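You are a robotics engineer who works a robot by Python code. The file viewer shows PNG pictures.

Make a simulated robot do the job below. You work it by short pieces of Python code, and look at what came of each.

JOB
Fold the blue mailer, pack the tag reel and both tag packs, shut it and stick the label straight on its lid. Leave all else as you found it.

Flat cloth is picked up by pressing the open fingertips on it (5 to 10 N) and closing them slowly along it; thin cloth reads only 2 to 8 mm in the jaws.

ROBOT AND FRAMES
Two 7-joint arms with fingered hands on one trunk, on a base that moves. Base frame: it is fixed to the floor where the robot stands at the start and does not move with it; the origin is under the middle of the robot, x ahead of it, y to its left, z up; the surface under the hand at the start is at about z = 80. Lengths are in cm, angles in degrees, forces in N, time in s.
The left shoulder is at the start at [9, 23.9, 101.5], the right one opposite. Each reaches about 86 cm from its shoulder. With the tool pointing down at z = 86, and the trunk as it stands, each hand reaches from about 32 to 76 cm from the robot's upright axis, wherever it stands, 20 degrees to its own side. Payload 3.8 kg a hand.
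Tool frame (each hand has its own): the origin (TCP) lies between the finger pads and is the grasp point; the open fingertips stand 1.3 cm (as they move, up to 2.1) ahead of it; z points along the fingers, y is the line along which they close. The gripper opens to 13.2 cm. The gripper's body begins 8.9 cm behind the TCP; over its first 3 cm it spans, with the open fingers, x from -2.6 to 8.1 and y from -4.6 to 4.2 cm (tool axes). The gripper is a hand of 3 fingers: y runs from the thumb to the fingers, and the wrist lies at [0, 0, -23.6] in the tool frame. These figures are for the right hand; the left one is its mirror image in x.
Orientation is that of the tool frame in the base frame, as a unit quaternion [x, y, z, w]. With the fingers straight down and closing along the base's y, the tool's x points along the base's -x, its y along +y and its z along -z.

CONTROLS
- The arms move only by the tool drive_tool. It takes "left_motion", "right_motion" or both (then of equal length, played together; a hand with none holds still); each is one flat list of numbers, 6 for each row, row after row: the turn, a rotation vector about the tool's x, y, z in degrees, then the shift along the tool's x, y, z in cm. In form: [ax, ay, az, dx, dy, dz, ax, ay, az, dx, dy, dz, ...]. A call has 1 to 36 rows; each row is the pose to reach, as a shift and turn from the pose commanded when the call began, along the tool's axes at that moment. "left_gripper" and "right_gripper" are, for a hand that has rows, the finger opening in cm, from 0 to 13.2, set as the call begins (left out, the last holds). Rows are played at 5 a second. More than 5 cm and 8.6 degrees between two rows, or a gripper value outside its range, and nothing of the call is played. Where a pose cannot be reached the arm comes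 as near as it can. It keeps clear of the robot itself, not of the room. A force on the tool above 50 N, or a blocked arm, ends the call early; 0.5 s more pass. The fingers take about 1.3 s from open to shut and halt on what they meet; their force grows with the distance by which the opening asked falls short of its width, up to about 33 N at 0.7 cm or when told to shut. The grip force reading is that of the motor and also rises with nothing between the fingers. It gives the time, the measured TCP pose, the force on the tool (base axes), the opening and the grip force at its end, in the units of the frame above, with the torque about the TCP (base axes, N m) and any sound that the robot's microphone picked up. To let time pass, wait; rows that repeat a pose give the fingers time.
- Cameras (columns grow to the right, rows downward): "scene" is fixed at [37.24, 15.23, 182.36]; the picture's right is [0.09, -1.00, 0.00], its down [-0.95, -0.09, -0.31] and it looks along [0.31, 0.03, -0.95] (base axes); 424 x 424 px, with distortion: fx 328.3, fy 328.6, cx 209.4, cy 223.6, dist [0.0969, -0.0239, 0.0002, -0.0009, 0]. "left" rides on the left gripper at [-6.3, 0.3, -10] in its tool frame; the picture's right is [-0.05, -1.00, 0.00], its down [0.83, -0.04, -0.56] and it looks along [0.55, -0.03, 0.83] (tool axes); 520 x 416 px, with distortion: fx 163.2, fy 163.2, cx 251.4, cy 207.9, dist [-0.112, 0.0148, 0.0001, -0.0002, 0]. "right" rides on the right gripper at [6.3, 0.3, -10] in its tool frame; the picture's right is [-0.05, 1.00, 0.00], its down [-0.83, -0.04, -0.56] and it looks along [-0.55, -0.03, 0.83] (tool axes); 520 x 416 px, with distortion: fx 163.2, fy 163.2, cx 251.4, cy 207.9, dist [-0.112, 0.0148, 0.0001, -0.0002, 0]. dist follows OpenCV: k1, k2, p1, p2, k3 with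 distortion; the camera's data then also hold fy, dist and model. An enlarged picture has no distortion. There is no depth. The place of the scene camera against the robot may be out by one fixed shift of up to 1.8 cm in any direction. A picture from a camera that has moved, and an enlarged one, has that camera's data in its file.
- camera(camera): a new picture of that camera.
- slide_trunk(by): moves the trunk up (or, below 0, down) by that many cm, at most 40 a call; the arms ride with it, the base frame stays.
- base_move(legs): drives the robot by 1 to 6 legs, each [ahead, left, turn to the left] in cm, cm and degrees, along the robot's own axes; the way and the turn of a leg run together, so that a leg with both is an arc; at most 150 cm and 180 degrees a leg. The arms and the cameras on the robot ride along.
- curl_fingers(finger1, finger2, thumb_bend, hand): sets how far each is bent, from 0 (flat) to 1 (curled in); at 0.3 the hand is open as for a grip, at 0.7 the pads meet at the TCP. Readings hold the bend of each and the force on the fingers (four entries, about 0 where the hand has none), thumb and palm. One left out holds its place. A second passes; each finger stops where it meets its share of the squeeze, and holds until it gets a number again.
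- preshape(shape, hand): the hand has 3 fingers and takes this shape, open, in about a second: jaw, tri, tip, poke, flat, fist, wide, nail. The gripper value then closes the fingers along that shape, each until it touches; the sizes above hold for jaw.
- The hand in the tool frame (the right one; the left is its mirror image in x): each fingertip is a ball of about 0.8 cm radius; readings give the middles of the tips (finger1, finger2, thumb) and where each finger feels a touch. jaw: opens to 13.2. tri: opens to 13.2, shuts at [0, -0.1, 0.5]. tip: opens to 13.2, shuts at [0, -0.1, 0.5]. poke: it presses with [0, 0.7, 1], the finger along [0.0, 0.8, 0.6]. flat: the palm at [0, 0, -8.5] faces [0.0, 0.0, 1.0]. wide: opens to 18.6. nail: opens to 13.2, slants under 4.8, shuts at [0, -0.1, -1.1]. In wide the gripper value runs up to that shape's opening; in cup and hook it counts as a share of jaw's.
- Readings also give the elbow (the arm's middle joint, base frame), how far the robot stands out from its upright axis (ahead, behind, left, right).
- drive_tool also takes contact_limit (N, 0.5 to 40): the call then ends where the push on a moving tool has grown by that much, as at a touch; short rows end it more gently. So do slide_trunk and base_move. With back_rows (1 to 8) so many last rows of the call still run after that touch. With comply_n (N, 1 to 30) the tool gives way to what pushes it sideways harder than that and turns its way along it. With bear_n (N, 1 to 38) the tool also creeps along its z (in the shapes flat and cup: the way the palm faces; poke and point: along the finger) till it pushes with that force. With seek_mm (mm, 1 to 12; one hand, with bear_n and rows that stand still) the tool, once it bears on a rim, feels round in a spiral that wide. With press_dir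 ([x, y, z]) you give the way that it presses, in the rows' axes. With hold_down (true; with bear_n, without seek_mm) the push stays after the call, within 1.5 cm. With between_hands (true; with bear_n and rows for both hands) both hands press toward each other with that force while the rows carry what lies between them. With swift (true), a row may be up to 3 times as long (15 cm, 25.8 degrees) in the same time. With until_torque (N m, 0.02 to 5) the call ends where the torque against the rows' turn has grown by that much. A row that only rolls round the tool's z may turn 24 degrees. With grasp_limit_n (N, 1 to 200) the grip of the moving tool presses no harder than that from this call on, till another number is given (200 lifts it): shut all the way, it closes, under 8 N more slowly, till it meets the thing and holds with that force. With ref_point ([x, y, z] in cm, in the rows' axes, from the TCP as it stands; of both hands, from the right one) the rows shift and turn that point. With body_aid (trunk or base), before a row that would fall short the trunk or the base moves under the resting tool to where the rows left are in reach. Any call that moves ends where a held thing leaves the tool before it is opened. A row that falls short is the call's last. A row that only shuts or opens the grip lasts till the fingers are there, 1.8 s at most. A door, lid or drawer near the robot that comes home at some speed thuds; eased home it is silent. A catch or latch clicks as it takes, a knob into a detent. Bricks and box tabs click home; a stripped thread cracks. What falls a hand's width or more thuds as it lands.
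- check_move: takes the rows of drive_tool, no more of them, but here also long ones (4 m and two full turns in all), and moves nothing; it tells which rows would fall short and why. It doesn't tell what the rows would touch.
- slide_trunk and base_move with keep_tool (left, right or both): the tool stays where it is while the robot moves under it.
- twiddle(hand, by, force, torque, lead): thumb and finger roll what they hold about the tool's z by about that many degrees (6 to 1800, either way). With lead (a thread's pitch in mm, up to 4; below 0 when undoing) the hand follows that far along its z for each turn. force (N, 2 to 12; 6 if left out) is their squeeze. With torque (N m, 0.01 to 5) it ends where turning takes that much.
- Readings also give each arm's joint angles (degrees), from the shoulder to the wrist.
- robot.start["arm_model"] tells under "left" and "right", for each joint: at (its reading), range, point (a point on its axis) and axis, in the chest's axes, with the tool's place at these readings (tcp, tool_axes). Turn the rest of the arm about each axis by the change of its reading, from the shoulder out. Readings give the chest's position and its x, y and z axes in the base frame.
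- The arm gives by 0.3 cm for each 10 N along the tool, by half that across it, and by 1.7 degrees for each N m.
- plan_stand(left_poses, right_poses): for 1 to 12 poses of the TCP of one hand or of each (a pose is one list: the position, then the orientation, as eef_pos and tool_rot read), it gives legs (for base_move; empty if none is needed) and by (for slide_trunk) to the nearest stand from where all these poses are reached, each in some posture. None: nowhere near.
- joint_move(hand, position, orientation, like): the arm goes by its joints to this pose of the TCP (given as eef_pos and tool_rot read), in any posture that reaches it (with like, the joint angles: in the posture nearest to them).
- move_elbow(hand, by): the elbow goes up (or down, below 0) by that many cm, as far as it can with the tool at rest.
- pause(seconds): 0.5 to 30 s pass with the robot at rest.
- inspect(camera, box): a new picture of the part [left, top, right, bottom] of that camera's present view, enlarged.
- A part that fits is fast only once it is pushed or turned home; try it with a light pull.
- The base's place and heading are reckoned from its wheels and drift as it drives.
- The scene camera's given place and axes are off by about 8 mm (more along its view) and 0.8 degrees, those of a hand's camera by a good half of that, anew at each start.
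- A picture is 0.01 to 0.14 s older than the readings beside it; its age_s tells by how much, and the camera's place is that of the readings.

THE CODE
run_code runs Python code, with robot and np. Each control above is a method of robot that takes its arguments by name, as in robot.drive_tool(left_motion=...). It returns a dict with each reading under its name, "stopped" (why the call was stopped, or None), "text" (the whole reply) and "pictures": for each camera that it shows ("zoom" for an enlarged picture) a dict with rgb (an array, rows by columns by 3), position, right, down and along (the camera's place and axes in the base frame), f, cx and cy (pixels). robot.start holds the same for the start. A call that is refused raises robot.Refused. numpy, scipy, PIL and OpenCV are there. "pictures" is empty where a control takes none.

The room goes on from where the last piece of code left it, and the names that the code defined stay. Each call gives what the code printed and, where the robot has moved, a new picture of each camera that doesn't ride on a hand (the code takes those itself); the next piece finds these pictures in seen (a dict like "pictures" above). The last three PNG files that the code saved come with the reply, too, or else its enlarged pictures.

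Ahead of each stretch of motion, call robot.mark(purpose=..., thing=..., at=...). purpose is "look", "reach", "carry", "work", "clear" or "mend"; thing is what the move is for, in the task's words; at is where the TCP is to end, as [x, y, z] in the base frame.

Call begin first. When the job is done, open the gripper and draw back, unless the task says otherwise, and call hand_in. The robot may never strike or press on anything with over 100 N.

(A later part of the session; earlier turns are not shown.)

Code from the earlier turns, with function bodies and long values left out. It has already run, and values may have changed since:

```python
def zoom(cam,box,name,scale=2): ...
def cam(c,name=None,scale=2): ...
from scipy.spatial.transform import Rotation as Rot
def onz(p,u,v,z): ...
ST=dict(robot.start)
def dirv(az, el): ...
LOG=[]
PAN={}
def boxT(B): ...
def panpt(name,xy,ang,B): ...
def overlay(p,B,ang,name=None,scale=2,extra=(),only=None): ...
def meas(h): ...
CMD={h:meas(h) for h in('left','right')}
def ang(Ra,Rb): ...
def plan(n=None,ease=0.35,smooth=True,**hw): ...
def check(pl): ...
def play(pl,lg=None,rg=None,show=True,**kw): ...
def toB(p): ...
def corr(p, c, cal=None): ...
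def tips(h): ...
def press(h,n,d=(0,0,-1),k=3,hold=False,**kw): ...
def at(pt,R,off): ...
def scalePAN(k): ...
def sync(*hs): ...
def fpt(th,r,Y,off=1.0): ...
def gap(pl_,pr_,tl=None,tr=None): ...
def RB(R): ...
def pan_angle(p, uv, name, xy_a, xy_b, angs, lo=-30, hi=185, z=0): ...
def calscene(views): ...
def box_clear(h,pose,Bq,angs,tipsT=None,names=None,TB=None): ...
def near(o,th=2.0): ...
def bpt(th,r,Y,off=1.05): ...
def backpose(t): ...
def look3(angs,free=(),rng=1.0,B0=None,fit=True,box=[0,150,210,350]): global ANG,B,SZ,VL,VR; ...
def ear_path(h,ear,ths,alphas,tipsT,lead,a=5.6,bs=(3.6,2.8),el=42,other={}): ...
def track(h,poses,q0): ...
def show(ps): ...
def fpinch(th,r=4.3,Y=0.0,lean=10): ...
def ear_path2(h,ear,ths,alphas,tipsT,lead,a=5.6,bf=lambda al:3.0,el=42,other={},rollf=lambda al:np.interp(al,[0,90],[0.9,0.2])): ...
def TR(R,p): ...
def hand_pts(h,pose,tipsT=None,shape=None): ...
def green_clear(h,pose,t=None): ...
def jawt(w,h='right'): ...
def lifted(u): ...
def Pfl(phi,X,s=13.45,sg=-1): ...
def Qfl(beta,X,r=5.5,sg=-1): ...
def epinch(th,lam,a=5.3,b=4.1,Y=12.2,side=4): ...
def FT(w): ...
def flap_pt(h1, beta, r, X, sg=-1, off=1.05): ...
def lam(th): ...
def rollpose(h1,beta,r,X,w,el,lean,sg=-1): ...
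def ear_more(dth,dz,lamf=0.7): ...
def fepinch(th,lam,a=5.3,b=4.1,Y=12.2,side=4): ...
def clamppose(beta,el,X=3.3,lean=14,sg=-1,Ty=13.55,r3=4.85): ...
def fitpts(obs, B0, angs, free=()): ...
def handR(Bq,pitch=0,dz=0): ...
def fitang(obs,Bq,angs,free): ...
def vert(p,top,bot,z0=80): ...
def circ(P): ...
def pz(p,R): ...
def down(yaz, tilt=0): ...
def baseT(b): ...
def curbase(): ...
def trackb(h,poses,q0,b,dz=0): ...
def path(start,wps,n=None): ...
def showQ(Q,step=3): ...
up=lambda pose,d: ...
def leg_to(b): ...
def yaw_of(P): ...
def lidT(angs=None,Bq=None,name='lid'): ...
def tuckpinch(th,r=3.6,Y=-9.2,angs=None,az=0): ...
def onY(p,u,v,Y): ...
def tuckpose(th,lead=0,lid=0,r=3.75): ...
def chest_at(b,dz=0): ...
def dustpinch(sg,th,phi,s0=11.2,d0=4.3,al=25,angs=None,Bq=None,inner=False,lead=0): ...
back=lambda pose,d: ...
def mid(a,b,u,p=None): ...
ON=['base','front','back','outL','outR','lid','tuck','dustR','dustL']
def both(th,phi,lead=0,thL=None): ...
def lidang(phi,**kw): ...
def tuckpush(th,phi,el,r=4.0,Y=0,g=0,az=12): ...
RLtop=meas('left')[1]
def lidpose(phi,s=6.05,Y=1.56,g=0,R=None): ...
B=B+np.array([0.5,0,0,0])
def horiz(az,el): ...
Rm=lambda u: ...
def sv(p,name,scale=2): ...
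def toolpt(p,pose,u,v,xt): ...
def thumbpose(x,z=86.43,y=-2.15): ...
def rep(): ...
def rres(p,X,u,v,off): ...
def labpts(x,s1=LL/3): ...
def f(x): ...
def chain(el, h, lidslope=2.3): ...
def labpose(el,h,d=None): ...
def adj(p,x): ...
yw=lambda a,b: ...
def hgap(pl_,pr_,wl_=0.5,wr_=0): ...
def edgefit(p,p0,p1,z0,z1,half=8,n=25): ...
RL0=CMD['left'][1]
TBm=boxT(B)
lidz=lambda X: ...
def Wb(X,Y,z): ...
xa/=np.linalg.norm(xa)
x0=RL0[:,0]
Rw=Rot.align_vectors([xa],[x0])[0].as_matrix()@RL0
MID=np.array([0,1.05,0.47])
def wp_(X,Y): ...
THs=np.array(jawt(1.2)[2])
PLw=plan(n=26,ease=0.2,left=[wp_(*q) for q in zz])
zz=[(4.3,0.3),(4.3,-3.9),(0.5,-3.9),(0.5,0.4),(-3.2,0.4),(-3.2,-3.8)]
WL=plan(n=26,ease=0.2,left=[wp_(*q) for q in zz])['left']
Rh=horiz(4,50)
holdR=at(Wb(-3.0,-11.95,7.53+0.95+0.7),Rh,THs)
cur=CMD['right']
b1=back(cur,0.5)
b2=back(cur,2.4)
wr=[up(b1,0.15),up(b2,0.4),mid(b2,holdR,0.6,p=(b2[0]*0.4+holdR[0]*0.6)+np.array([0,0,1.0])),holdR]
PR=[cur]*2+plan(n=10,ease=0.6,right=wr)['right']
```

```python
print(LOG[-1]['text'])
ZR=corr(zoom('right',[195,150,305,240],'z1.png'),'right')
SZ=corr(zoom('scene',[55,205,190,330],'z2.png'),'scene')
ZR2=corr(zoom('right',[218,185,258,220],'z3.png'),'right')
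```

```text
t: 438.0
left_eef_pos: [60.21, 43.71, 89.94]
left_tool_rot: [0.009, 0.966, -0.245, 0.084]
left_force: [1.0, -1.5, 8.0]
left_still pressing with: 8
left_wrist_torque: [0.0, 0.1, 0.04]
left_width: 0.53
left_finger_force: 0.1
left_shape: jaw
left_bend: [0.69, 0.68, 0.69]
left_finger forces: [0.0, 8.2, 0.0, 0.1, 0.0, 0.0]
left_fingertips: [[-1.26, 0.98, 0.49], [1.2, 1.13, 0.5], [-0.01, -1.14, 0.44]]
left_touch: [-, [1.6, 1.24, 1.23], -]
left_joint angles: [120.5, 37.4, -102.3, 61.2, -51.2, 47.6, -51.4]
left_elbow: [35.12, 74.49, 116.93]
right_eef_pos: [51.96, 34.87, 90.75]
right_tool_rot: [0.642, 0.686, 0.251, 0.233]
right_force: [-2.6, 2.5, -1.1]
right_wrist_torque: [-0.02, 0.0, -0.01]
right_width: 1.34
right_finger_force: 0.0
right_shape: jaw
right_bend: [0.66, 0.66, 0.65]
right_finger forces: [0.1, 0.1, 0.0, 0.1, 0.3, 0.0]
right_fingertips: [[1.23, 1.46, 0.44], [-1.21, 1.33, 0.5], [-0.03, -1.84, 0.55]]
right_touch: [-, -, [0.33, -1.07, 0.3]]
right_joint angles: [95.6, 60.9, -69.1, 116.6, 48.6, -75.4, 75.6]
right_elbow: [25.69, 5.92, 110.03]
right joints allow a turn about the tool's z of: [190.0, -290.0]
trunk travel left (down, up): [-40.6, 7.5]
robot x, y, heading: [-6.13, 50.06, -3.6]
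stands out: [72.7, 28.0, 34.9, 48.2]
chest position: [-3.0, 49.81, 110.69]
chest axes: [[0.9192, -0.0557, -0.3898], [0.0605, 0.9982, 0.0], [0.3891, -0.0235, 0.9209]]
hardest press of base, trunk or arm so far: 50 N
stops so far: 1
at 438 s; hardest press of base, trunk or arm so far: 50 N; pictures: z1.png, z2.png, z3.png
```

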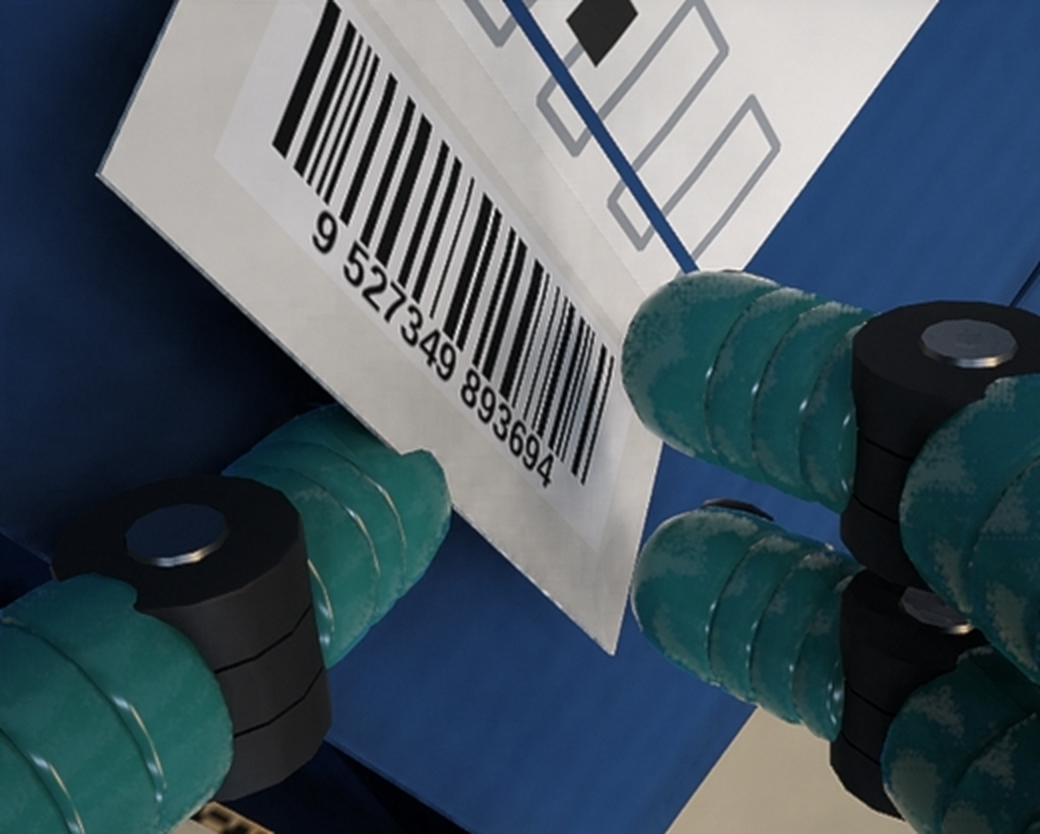

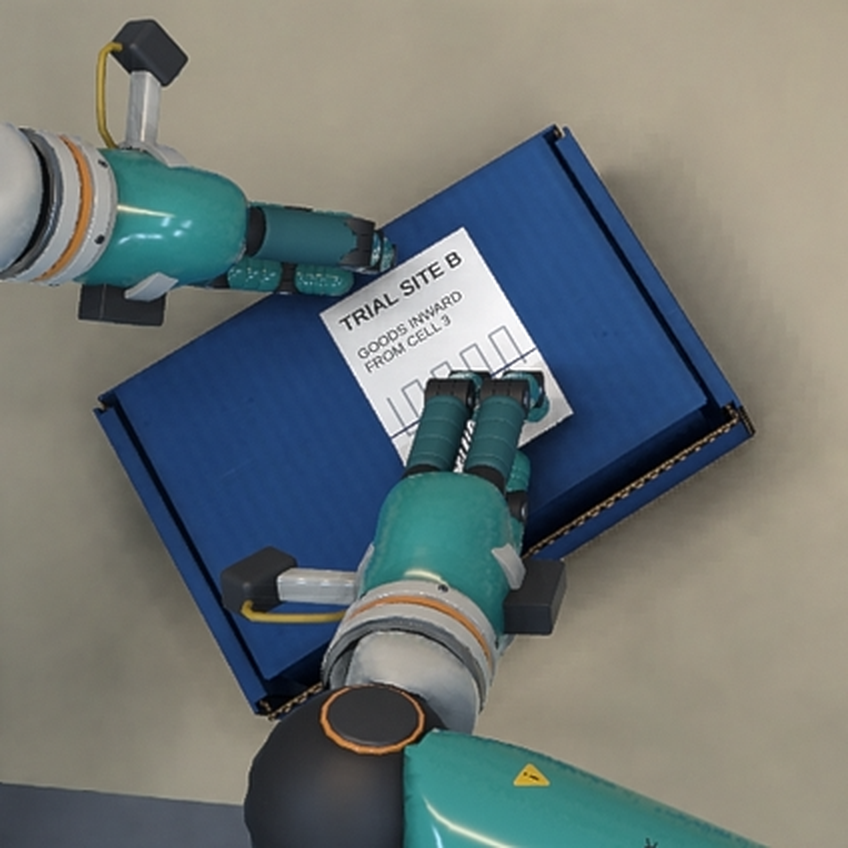

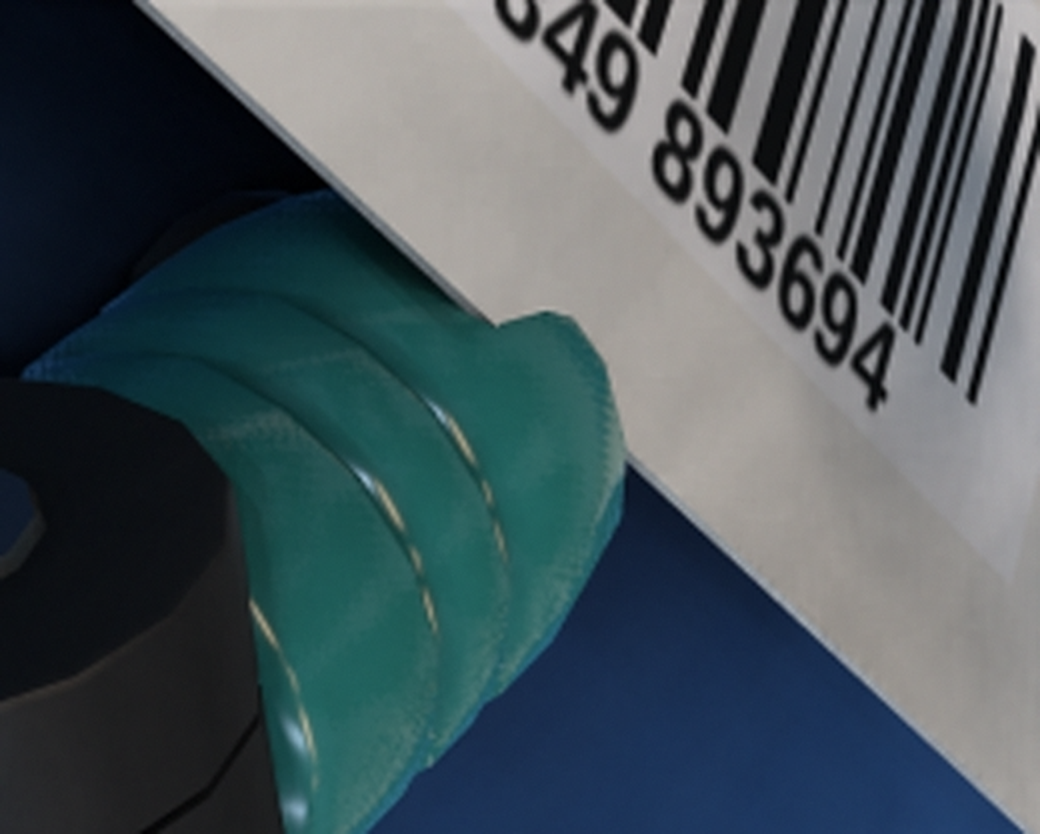

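```python
Z=corr(zoom('scene',[102,232,152,282],'z1.png'),'scene')
ZR3=corr(zoom('right',[215,105,295,185],'z2.png'),'right')
S=dict(bl=onz(SZ,100/2,398/2,87.9),br=onz(SZ,555/2,124/2,87.9),fl=onz(SZ,263/2,679/2,87.3),fr=onz(SZ,708/2,402/2,87.3)); print(S)
print(yw(S['bl'],S['br']),yw(S['fl'],S['fr']),np.linalg.norm(S['bl']-S['br']),np.linalg.norm(S['fl']-S['fr']))
a=onz(SZ,319/2,313/2,87.88); b=onz(SZ,464/2,227/2,87.88); print(a,b,yw(a,b))
B_old=B.copy()
Bn,_=fitpts([(SZ,100,398,'back',(15.4114,12.048)),(SZ,555,124,'back',(15.4114,-12.048)),(SZ,263,679,'lid',(30.8228,11.1946)),(SZ,708,402,'lid',(30.8228,-11.1946))],[51,41,80.25,35],lidang(-2.5,tuck=88))
overlay(SZ,Bn,lidang(-2.5,tuck=88),'z3.png',only=ON)
print([np.round(meas(h)[0]+meas(h)[1]@np.array(t),2) for h in ('left','right') for t in ST[h+'_fingertips']])
```

```text
{'bl': array([52.87, 54.68, 87.9 ]), 'br': array([67.73, 35.91, 87.9 ]), 'fl': array([41.23, 45.11, 87.3 ]), 'fr': array([55.21, 27.08, 87.3 ])}
38.369341702554 37.77601506691031 23.93917695932716 22.812362295591342
[57.67 45.44 87.88] [62.34 39.42 87.88] 37.75391082192016
ptfit [53.78 40.3  80.25 38.03] {} [0.18 0.01 0.4  0.13]
[array([61.59, 44.37, 89.26]), array([59.17, 44.44, 88.77]), array([60.22, 42.5 , 90.1 ]), array([53.28, 36.19, 91.36]), array([53.38, 33.75, 91.22]), array([50.91, 34.77, 89.14])]
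at 438 s; hardest press of base, trunk or arm so far: 50 N; pictures: z1.png, z2.png, z3.png
```

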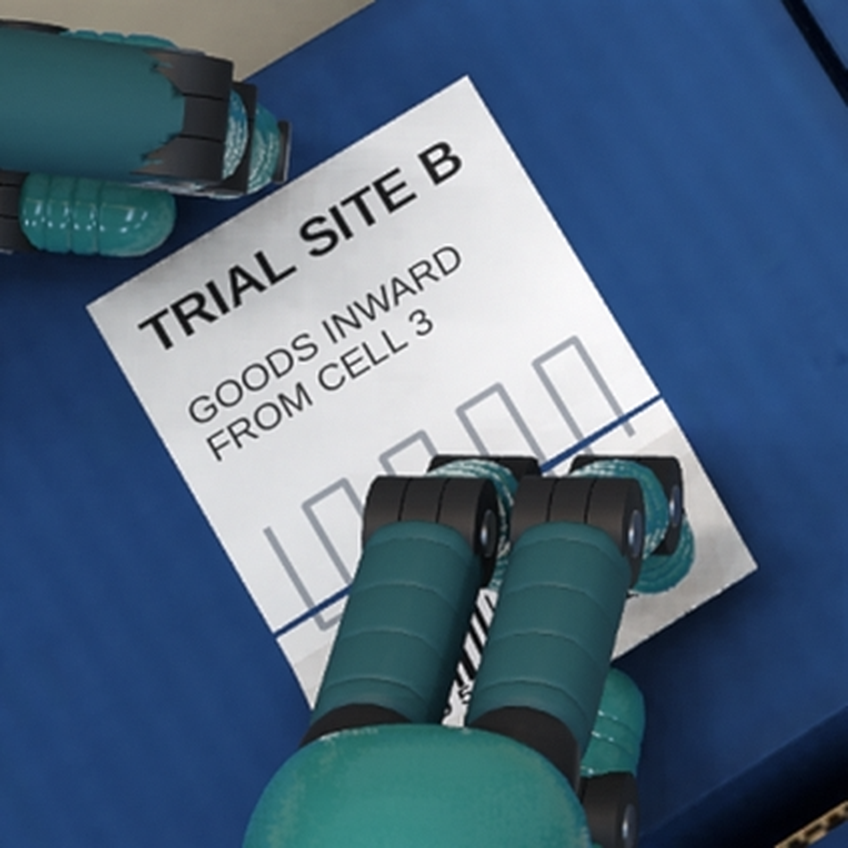

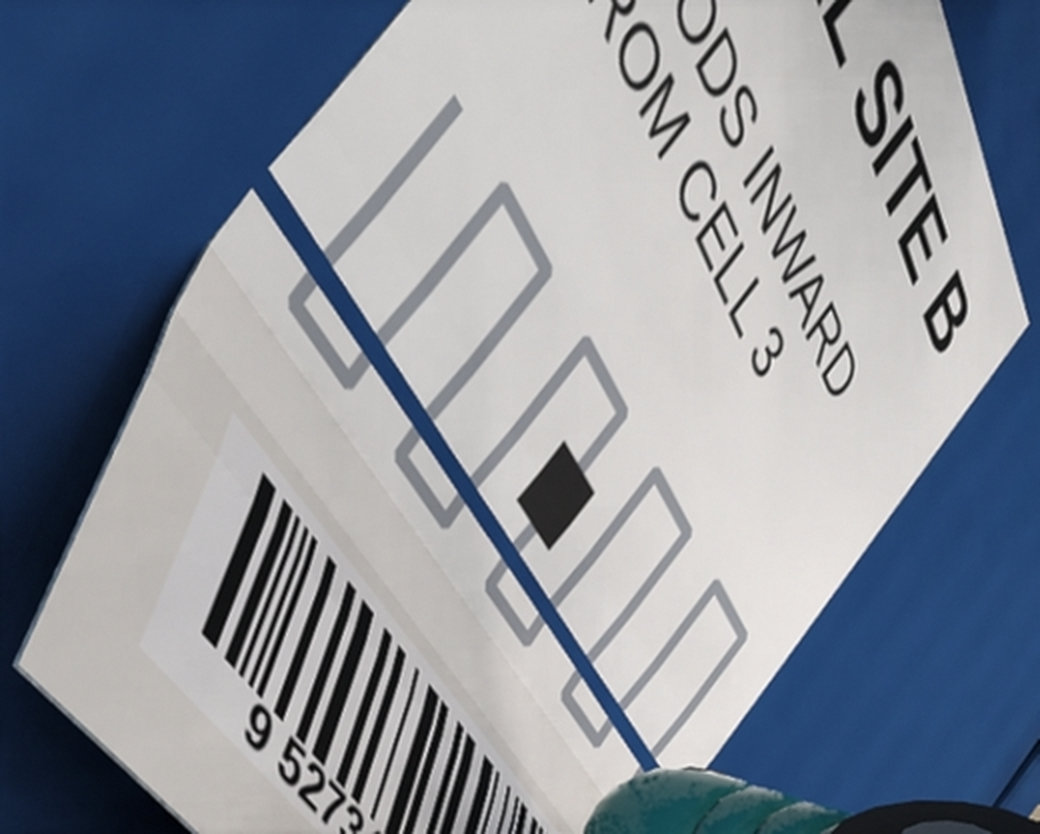

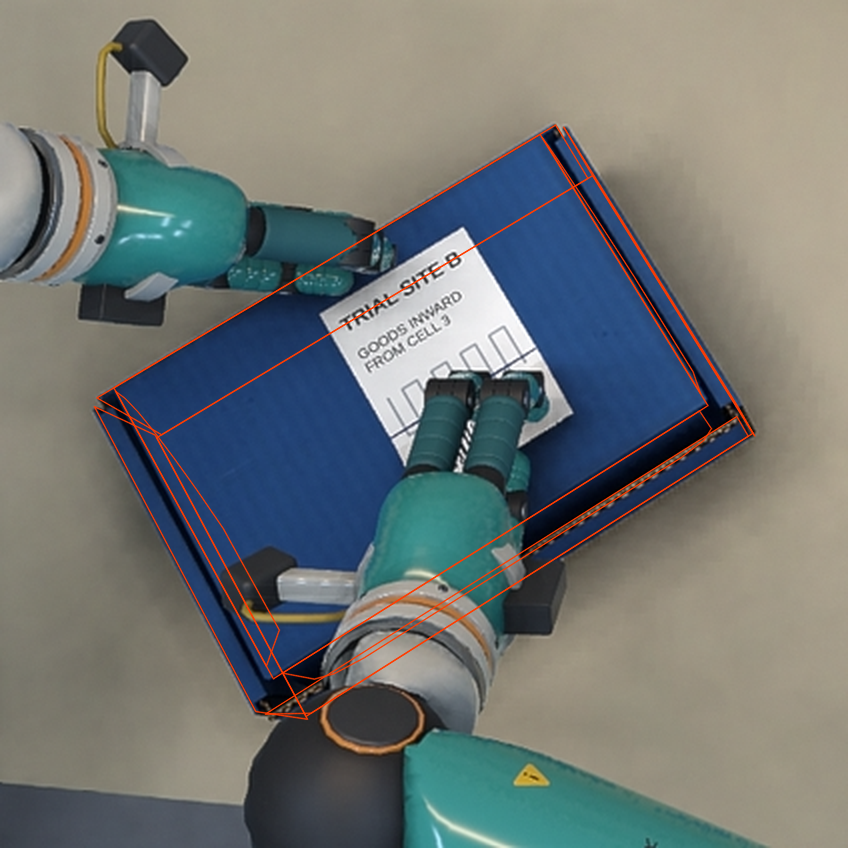

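```python
B=Bn.copy(); B[:2]+=[0.05,-0.15]; TBm=boxT(B)
sync(); curL=CMD['left']
tL=up(wp_(1.2,-2.15),0.6); print(tL[0],hgap(up(tL,-0.8),CMD['right'],0.5,1.3))
pl=plan(n=7,ease=0.6,left=[up(curL,0.7),mid(curL,tL,0.65,p=curL[0]*0.3+tL[0]*0.7+np.array([0,0,0.7])),tL]); check(pl)
print([hgap(a,CMD['right'],0.5,1.3) for a in pl['left']])
robot.mark(purpose='mend',thing='label',at=[float(v) for v in tL[0]-np.array([0,0,0.7])])
r=play(pl); print(tips('left').round(2))
r=press('left',15,k=5,hold=True); print(tips('left').round(2))
SZ=corr(zoom('scene',[55,205,190,330],'z2.png'),'scene')
ZR=corr(zoom('right',[170,70,330,240],'z1.png'),'right')
```

```text
[56.01 38.5  89.89] 0.5
check: 7 rows; every row is in reach
left fingertips at the last pose, as now bent (base frame): [[57.2, 39.1, 88.3], [54.8, 39.4, 88.2], [55.8, 37.3, 89.4]]
[6.5, 6.1, 4.9, 3.3, 2.1, 1.1, 0.6]
t=440.1 stop=None
 l p=[56.01, 38.53, 89.58] F=[1.7, 0.6, 4.9] T=[0.01, 0.02, -0.02] w=0.52 g=0.0 ff=[0.7, 4.3, 0.1, 0.0, 0.0, 0.1] q=[120, 30, -99, 55, -48, 56, -53]
 r p=[52.12, 34.74, 90.82] F=[-2.4, -2.2, 1.0] T=[-0.05, 0.04, 0.02] w=1.18 g=0.0 ff=[0.4, 0.1, 0.0, 0.0, 3.5, 0.0] q=[96, 61, -69, 117, 49, -76, 75]
  >left_touch: [[-1.05, 1.35, 1.23], [1.6, 1.29, 0.98], -]
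  >right_touch: [[0.82, 1.17, 0.0], -, [0.48, -1.94, 1.51]]
   left err [-0.    0.03 -0.31] 0.1
[[ 2.11 -3.02  8.49]
 [ 0.26 -1.37  8.53]
 [-0.09 -3.53  9.48]]
t=441.6 stop=None
 l p=[55.85, 38.55, 89.3] F=[-1.2, 3.1, 15.6] T=[0.16, 0.07, 0.05] w=0.59 g=0.0 ff=[7.3, 8.2, 0.0, 0.0, 0.1, 0.0] q=[120, 30, -99, 55, -48, 56, -53]
 r p=[52.14, 34.79, 90.67] F=[-0.4, -1.9, -3.9] T=[-0.07, -0.04, 0.02] w=1.39 g=0.1 ff=[0.1, 0.0, 0.0, 0.1, 1.0, 0.1] q=[96, 61, -69, 116, 49, -75, 75]
  >left_touch: [[-0.97, 1.41, 1.12], [1.56, 1.5, 1.04], -]
  >right_touch: [-, -, [0.48, -1.9, 1.48]]
[[ 1.96 -2.85  8.28]
 [ 0.14 -1.26  8.25]
 [-0.2  -3.42  9.2 ]]
at 442 s; hardest press of base, trunk or arm so far: 50 N; pictures: scene, z2.png, z1.png
```

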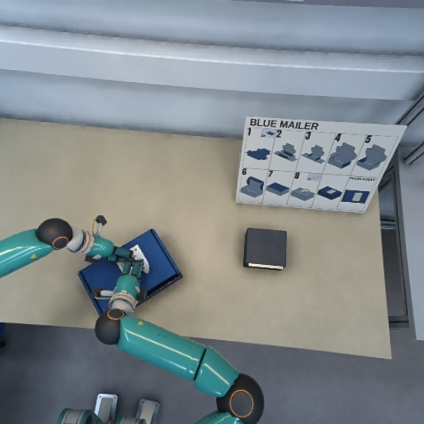

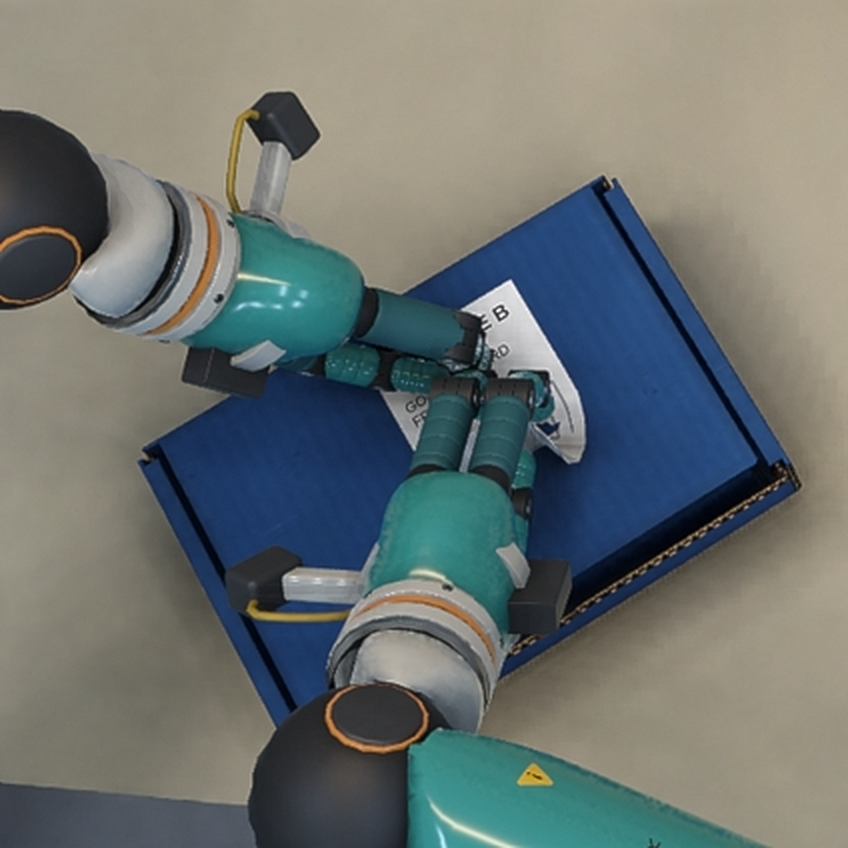

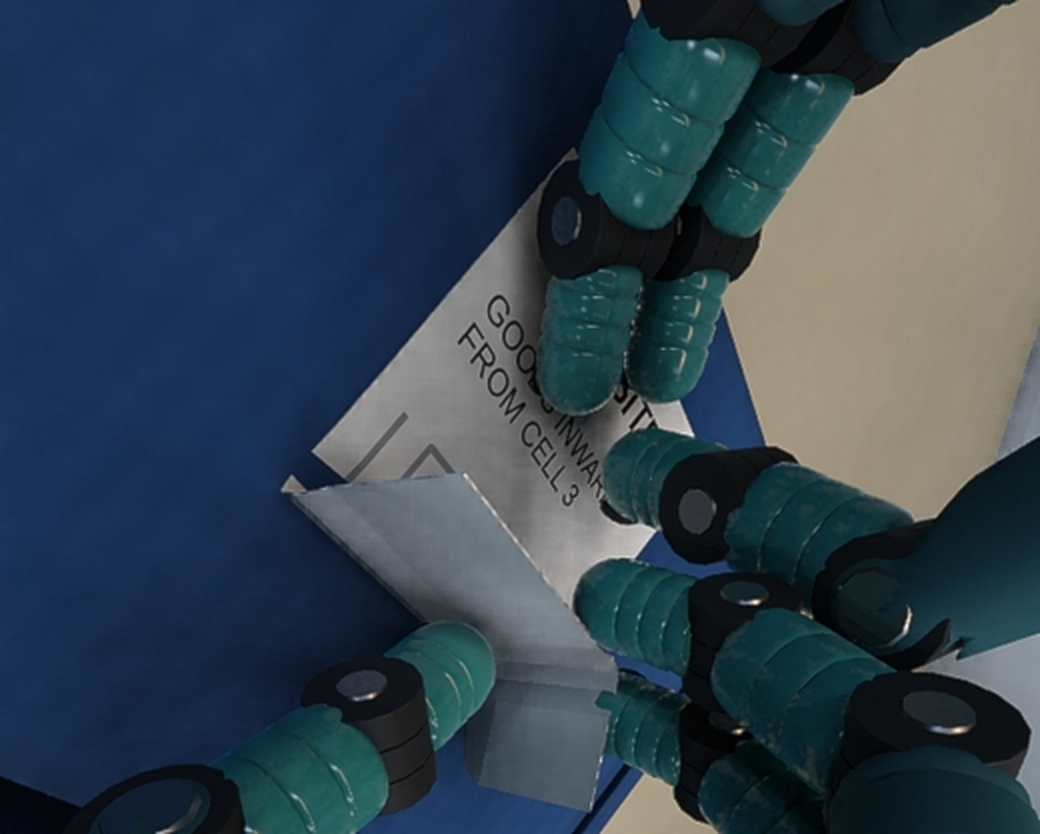

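```python
print(LOG[-1]['text'][:1500])
Z=corr(zoom('scene',[108,243,158,293],'z1.png'),'scene')
ZR=corr(zoom('right',[190,150,300,250],'z2.png'),'right')
ZL=corr(zoom('left',[170,130,390,330],'z3.png'),'left')
```

```text
t: 441.6
left_eef_pos: [55.85, 38.55, 89.3]
left_tool_rot: [0.037, 0.97, -0.242, 0.012]
left_force: [-1.2, 3.1, 15.6]
left_mean force: [0.25, 2.7, 12.76]
left_still pressing with: 15
left_wrist_torque: [0.16, 0.07, 0.05]
left_width: 0.59
left_finger_force: 0.0
left_shape: jaw
left_bend: [0.69, 0.7, 0.69]
left_finger forces: [7.3, 8.2, 0.0, 0.0, 0.1, 0.0]
left_fingertips: [[-1.21, 0.96, 0.42], [1.21, 0.9, 0.37], [-0.01, -1.14, 0.44]]
left_touch: [[-0.97, 1.41, 1.12], [1.56, 1.5, 1.04], -]
left_joint angles: [119.9, 30.0, -99.0, 55.1, -47.8, 56.1, -52.7]
left_elbow: [35.21, 70.07, 115.73]
right_eef_pos: [52.14, 34.79, 90.67]
right_tool_rot: [0.642, 0.686, 0.25, 0.234]
right_force: [-0.4, -1.9, -3.9]
right_mean force: [-0.94, -2.49, -1.8]
right_wrist_torque: [-0.07, -0.04, 0.02]
right_width: 1.39
right_finger_force: 0.1
right_shape: jaw
right_bend: [0.66, 0.66, 0.66]
right_finger forces: [0.1, 0.0, 0.0, 0.1, 1.0, 0.1]
right_fingertips: [[1.16, 1.37, 0.49], [-1.15, 1.46, 0.49], [-0.02, -1.63, 0.4]]
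right_touch: [-, -, [0.48, -1.9, 1.48]]
right_joint angles: [95.6, 61.0, -69.2, 116.5, 48.6, -75.4, 75.4]
right_elbow: [25.76, 5.94, 110.12]
left joints allow a turn about the tool's z of: [120.0, -250.0]
trunk travel left (down, up): [-40.6, 7.5]
robot x, y, heading: [-6.13, 50.06, -3.6]
stands out: [70.9, 28.0, 30.9, 48.2]
chest position: [-3.04, 49.82, 110.69]
chest axes: [[0.9194, -0.0558, -0.3894], [0.0606, 0.9982, -0.0001], [0.3887, -0.0235, 0.9211]]
hardest press of base, trunk
at 442 s; hardest press of base, trunk or arm so far: 50 N; pictures: z1.png, z2.png, z3.png
```

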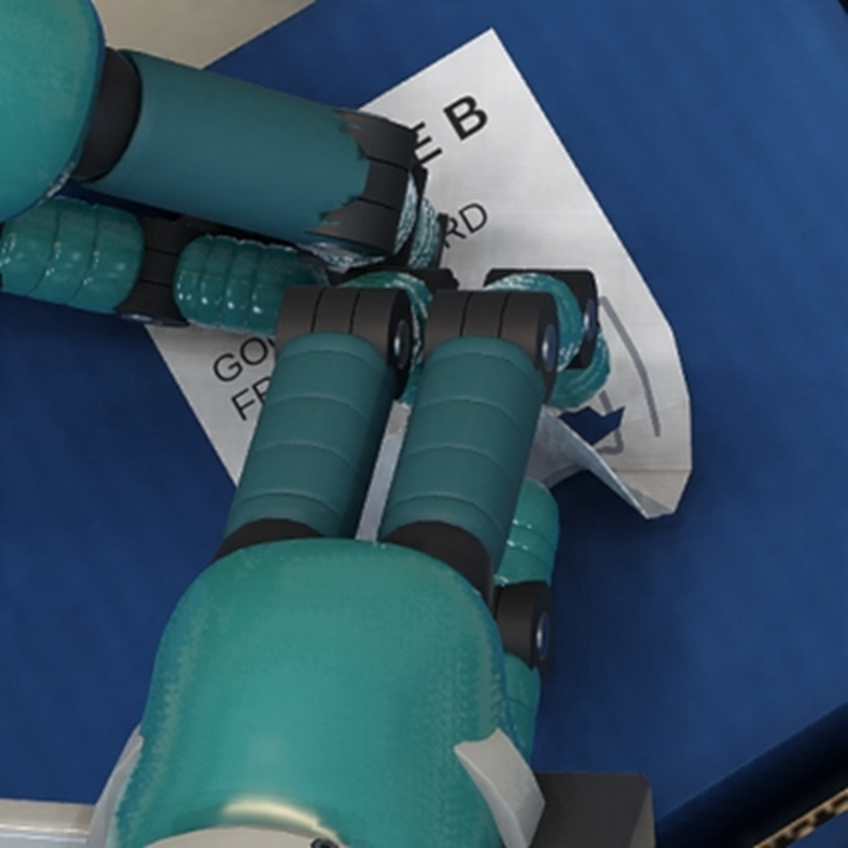

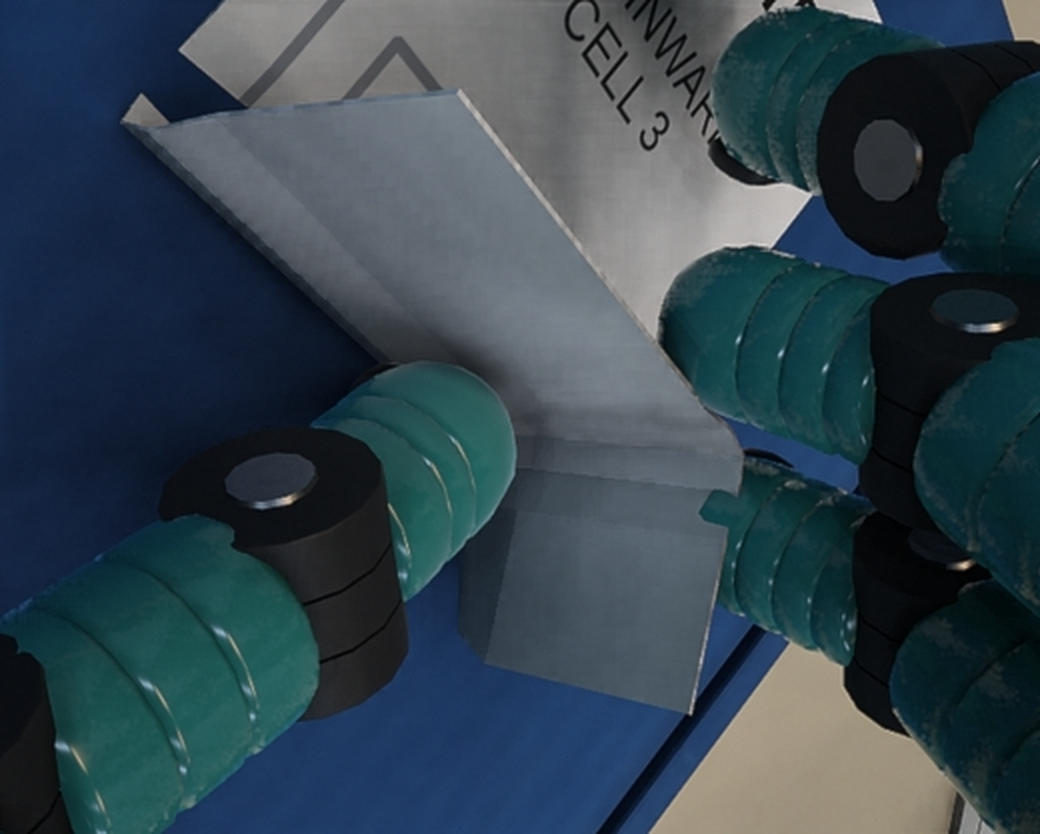

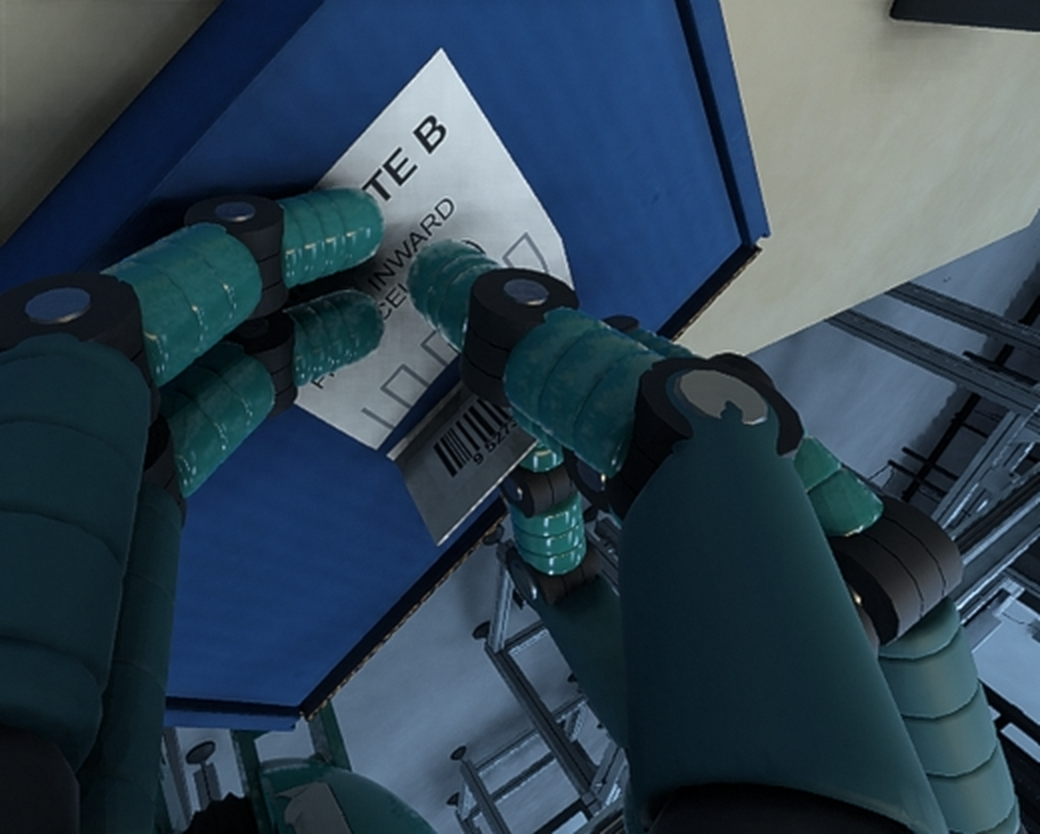

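```python
Bn,_=fitpts([(SZ,141,451,'back',(15.4114,12.048)),(SZ,604,177,'back',(15.4114,-12.048)),(SZ,757,461,'lid',(30.8228,-11.1946))],B,lidang(-2.5,tuck=88))
B=Bn.copy(); B[:2]+=[0.05,-0.15]; TBm=boxT(B); exB=dirv(B[3],0); eyB=dirv(B[3]+90,0)
print('right',tips('right').round(2),'left',tips('left').round(2))
sync('right'); cur=CMD['right']
tg=(cur[0]-exB*2.8+np.array([0,0,0.1]),cur[1])
robot.mark(purpose='mend',thing='label',at=[float(v) for v in cur[0]-exB*6.0])
r=play(plan(n=8,ease=0.3,right=[tg])); print(tips('right').round(2),tips('left').round(2))
Z=corr(zoom('scene',[105,243,165,303],'z1.png'),'scene')
ZR=corr(zoom('right',[170,100,320,250],'z2.png'),'right')
ZL=corr(zoom('left',[170,130,390,330],'z3.png'),'left')
```

```text
ptfit [51.43 37.71 80.25 37.71] {} [0.02 0.05 0.04]
right [[ 0.6  -2.39 10.93]
 [-0.63 -4.35 10.98]
 [-2.01 -2.06  9.06]] left [[ 5.42 -2.22  8.28]
 [ 3.59 -0.64  8.25]
 [ 3.26 -2.8   9.2 ]]
t=443.7 stop=None
 l p=[55.94, 38.34, 89.3] F=[-0.3, 0.9, 15.4] T=[0.1, 0.1, 0.03] w=0.57 g=0.1 ff=[5.0, 10.3, 0.1, 0.0, 0.0, 0.0] q=[120, 30, -99, 55, -48, 56, -53]
 r p=[50.16, 33.15, 91.28] F=[4.8, 3.0, 4.6] T=[0.02, -0.07, 0.09] w=1.28 g=0.0 ff=[3.2, 6.2, 0.0, 0.1, 0.1, 0.1] q=[94, 65, -68, 122, 48, -75, 76]
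  >left_touch: [[-1.01, 1.52, 1.24], [1.44, 1.52, 1.19], -]
  >right_touch: [[1.03, 1.3, 0.86], [-1.64, 1.54, 1.35], -]
   right err [0.24 0.07 0.51] 0.7
[[-1.6  -2.69 11.76]
 [-3.07 -4.56 11.62]
 [-4.55 -2.12  9.75]] [[ 5.4  -2.37  8.2 ]
 [ 3.62 -0.75  8.03]
 [ 3.2  -3.02  9.2 ]]
at 444 s; hardest press of base, trunk or arm so far: 50 N; pictures: scene, z1.png, z2.png, z3.png
```

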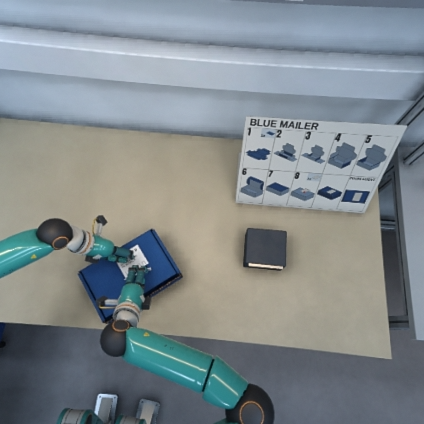

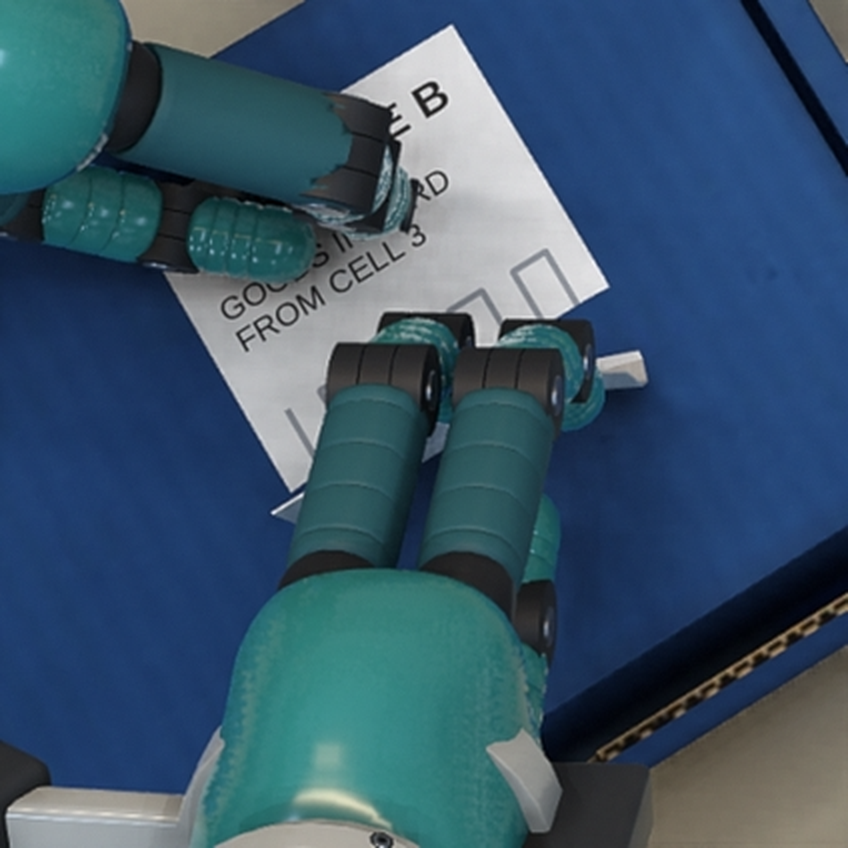

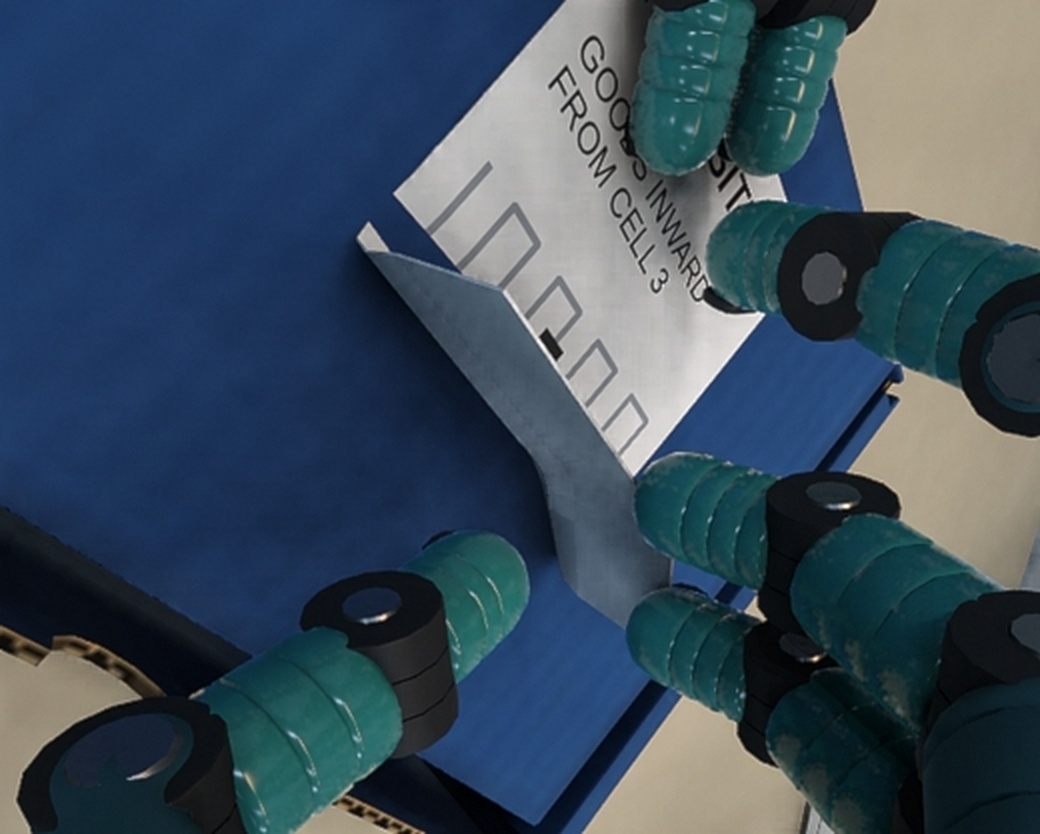

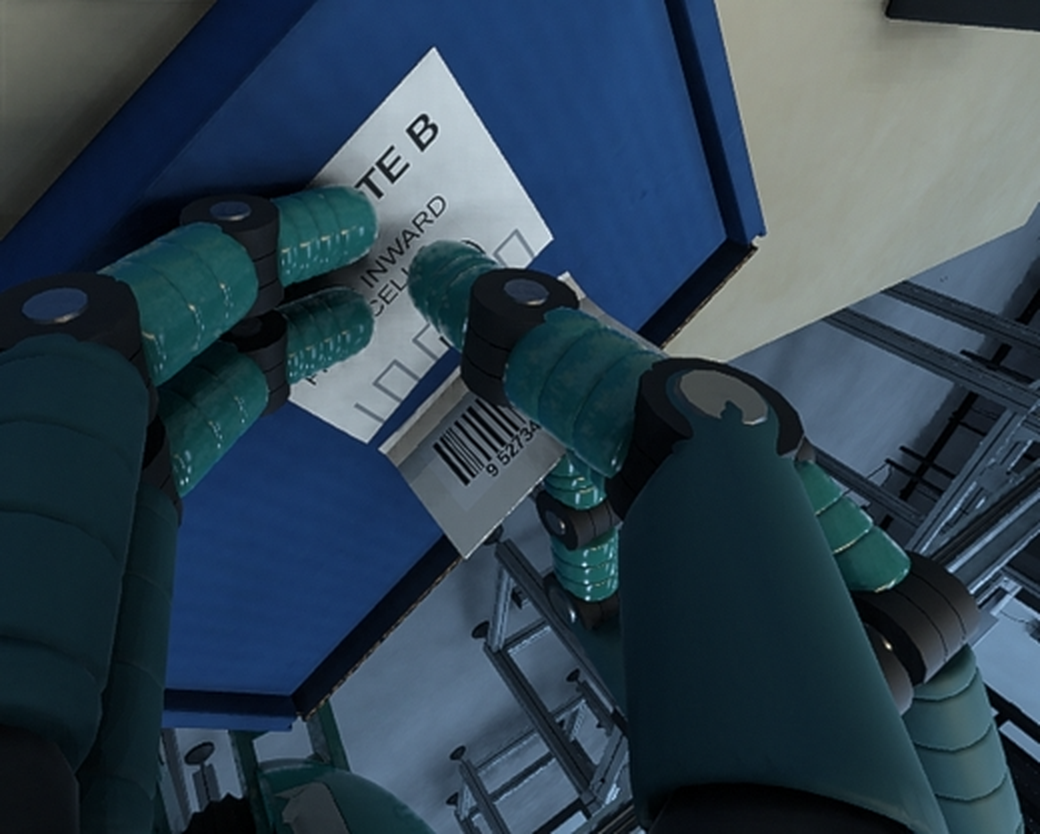

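```python
ZR0=corr(zoom('right',[205,135,290,235],'z0.png'),'right')
cur=CMD['right']
tg=(cur[0]+exB*0.2+np.array([0,0,2.0]),cur[1])
robot.mark(purpose='mend',thing='label',at=[float(v) for v in tg[0]])
r=play(plan(n=6,ease=0.3,smooth=False,right=[(cur[0]+exB*0.35+np.array([0,0,0.6]),cur[1]),tg])); print(tips('right').round(2),tips('left').round(2))
Z=corr(zoom('scene',[105,243,165,303],'z1.png'),'scene')
ZR=corr(zoom('right',[150,100,300,250],'z2.png'),'right')
ZL=corr(zoom('left',[170,130,390,330],'z3.png'),'left')
```

```text
t=446.1 stop=None
 l p=[55.9, 38.47, 89.55] F=[-0.1, 0.1, 15.2] T=[0.12, 0.06, 0.04] w=0.49 g=0.1 ff=[4.9, 9.7, 0.1, 0.1, 0.1, 0.1] q=[120, 30, -99, 55, -48, 56, -53]
 r p=[50.4, 33.19, 92.87] F=[0.2, -0.1, -0.3] T=[-0.03, -0.01, 0.0] w=1.22 g=0.0 ff=[0.0, 0.1, 0.0, 0.0, 0.0, 0.0] q=[97, 66, -68, 122, 52, -76, 76]
  >left_touch: [[-1.15, 1.57, 1.25], [1.4, 1.41, 1.14], -]
   right err [ 0.32 -0.01  0.1 ] 0.3
[[-1.73 -2.61 13.09]
 [-3.05 -4.56 13.09]
 [-4.35 -2.22 11.35]] [[ 5.41 -2.35  8.33]
 [ 3.67 -0.62  8.28]
 [ 3.25 -2.89  9.45]]
at 446 s; hardest press of base, trunk or arm so far: 50 N; pictures: scene, z1.png, z2.png, z3.png
```

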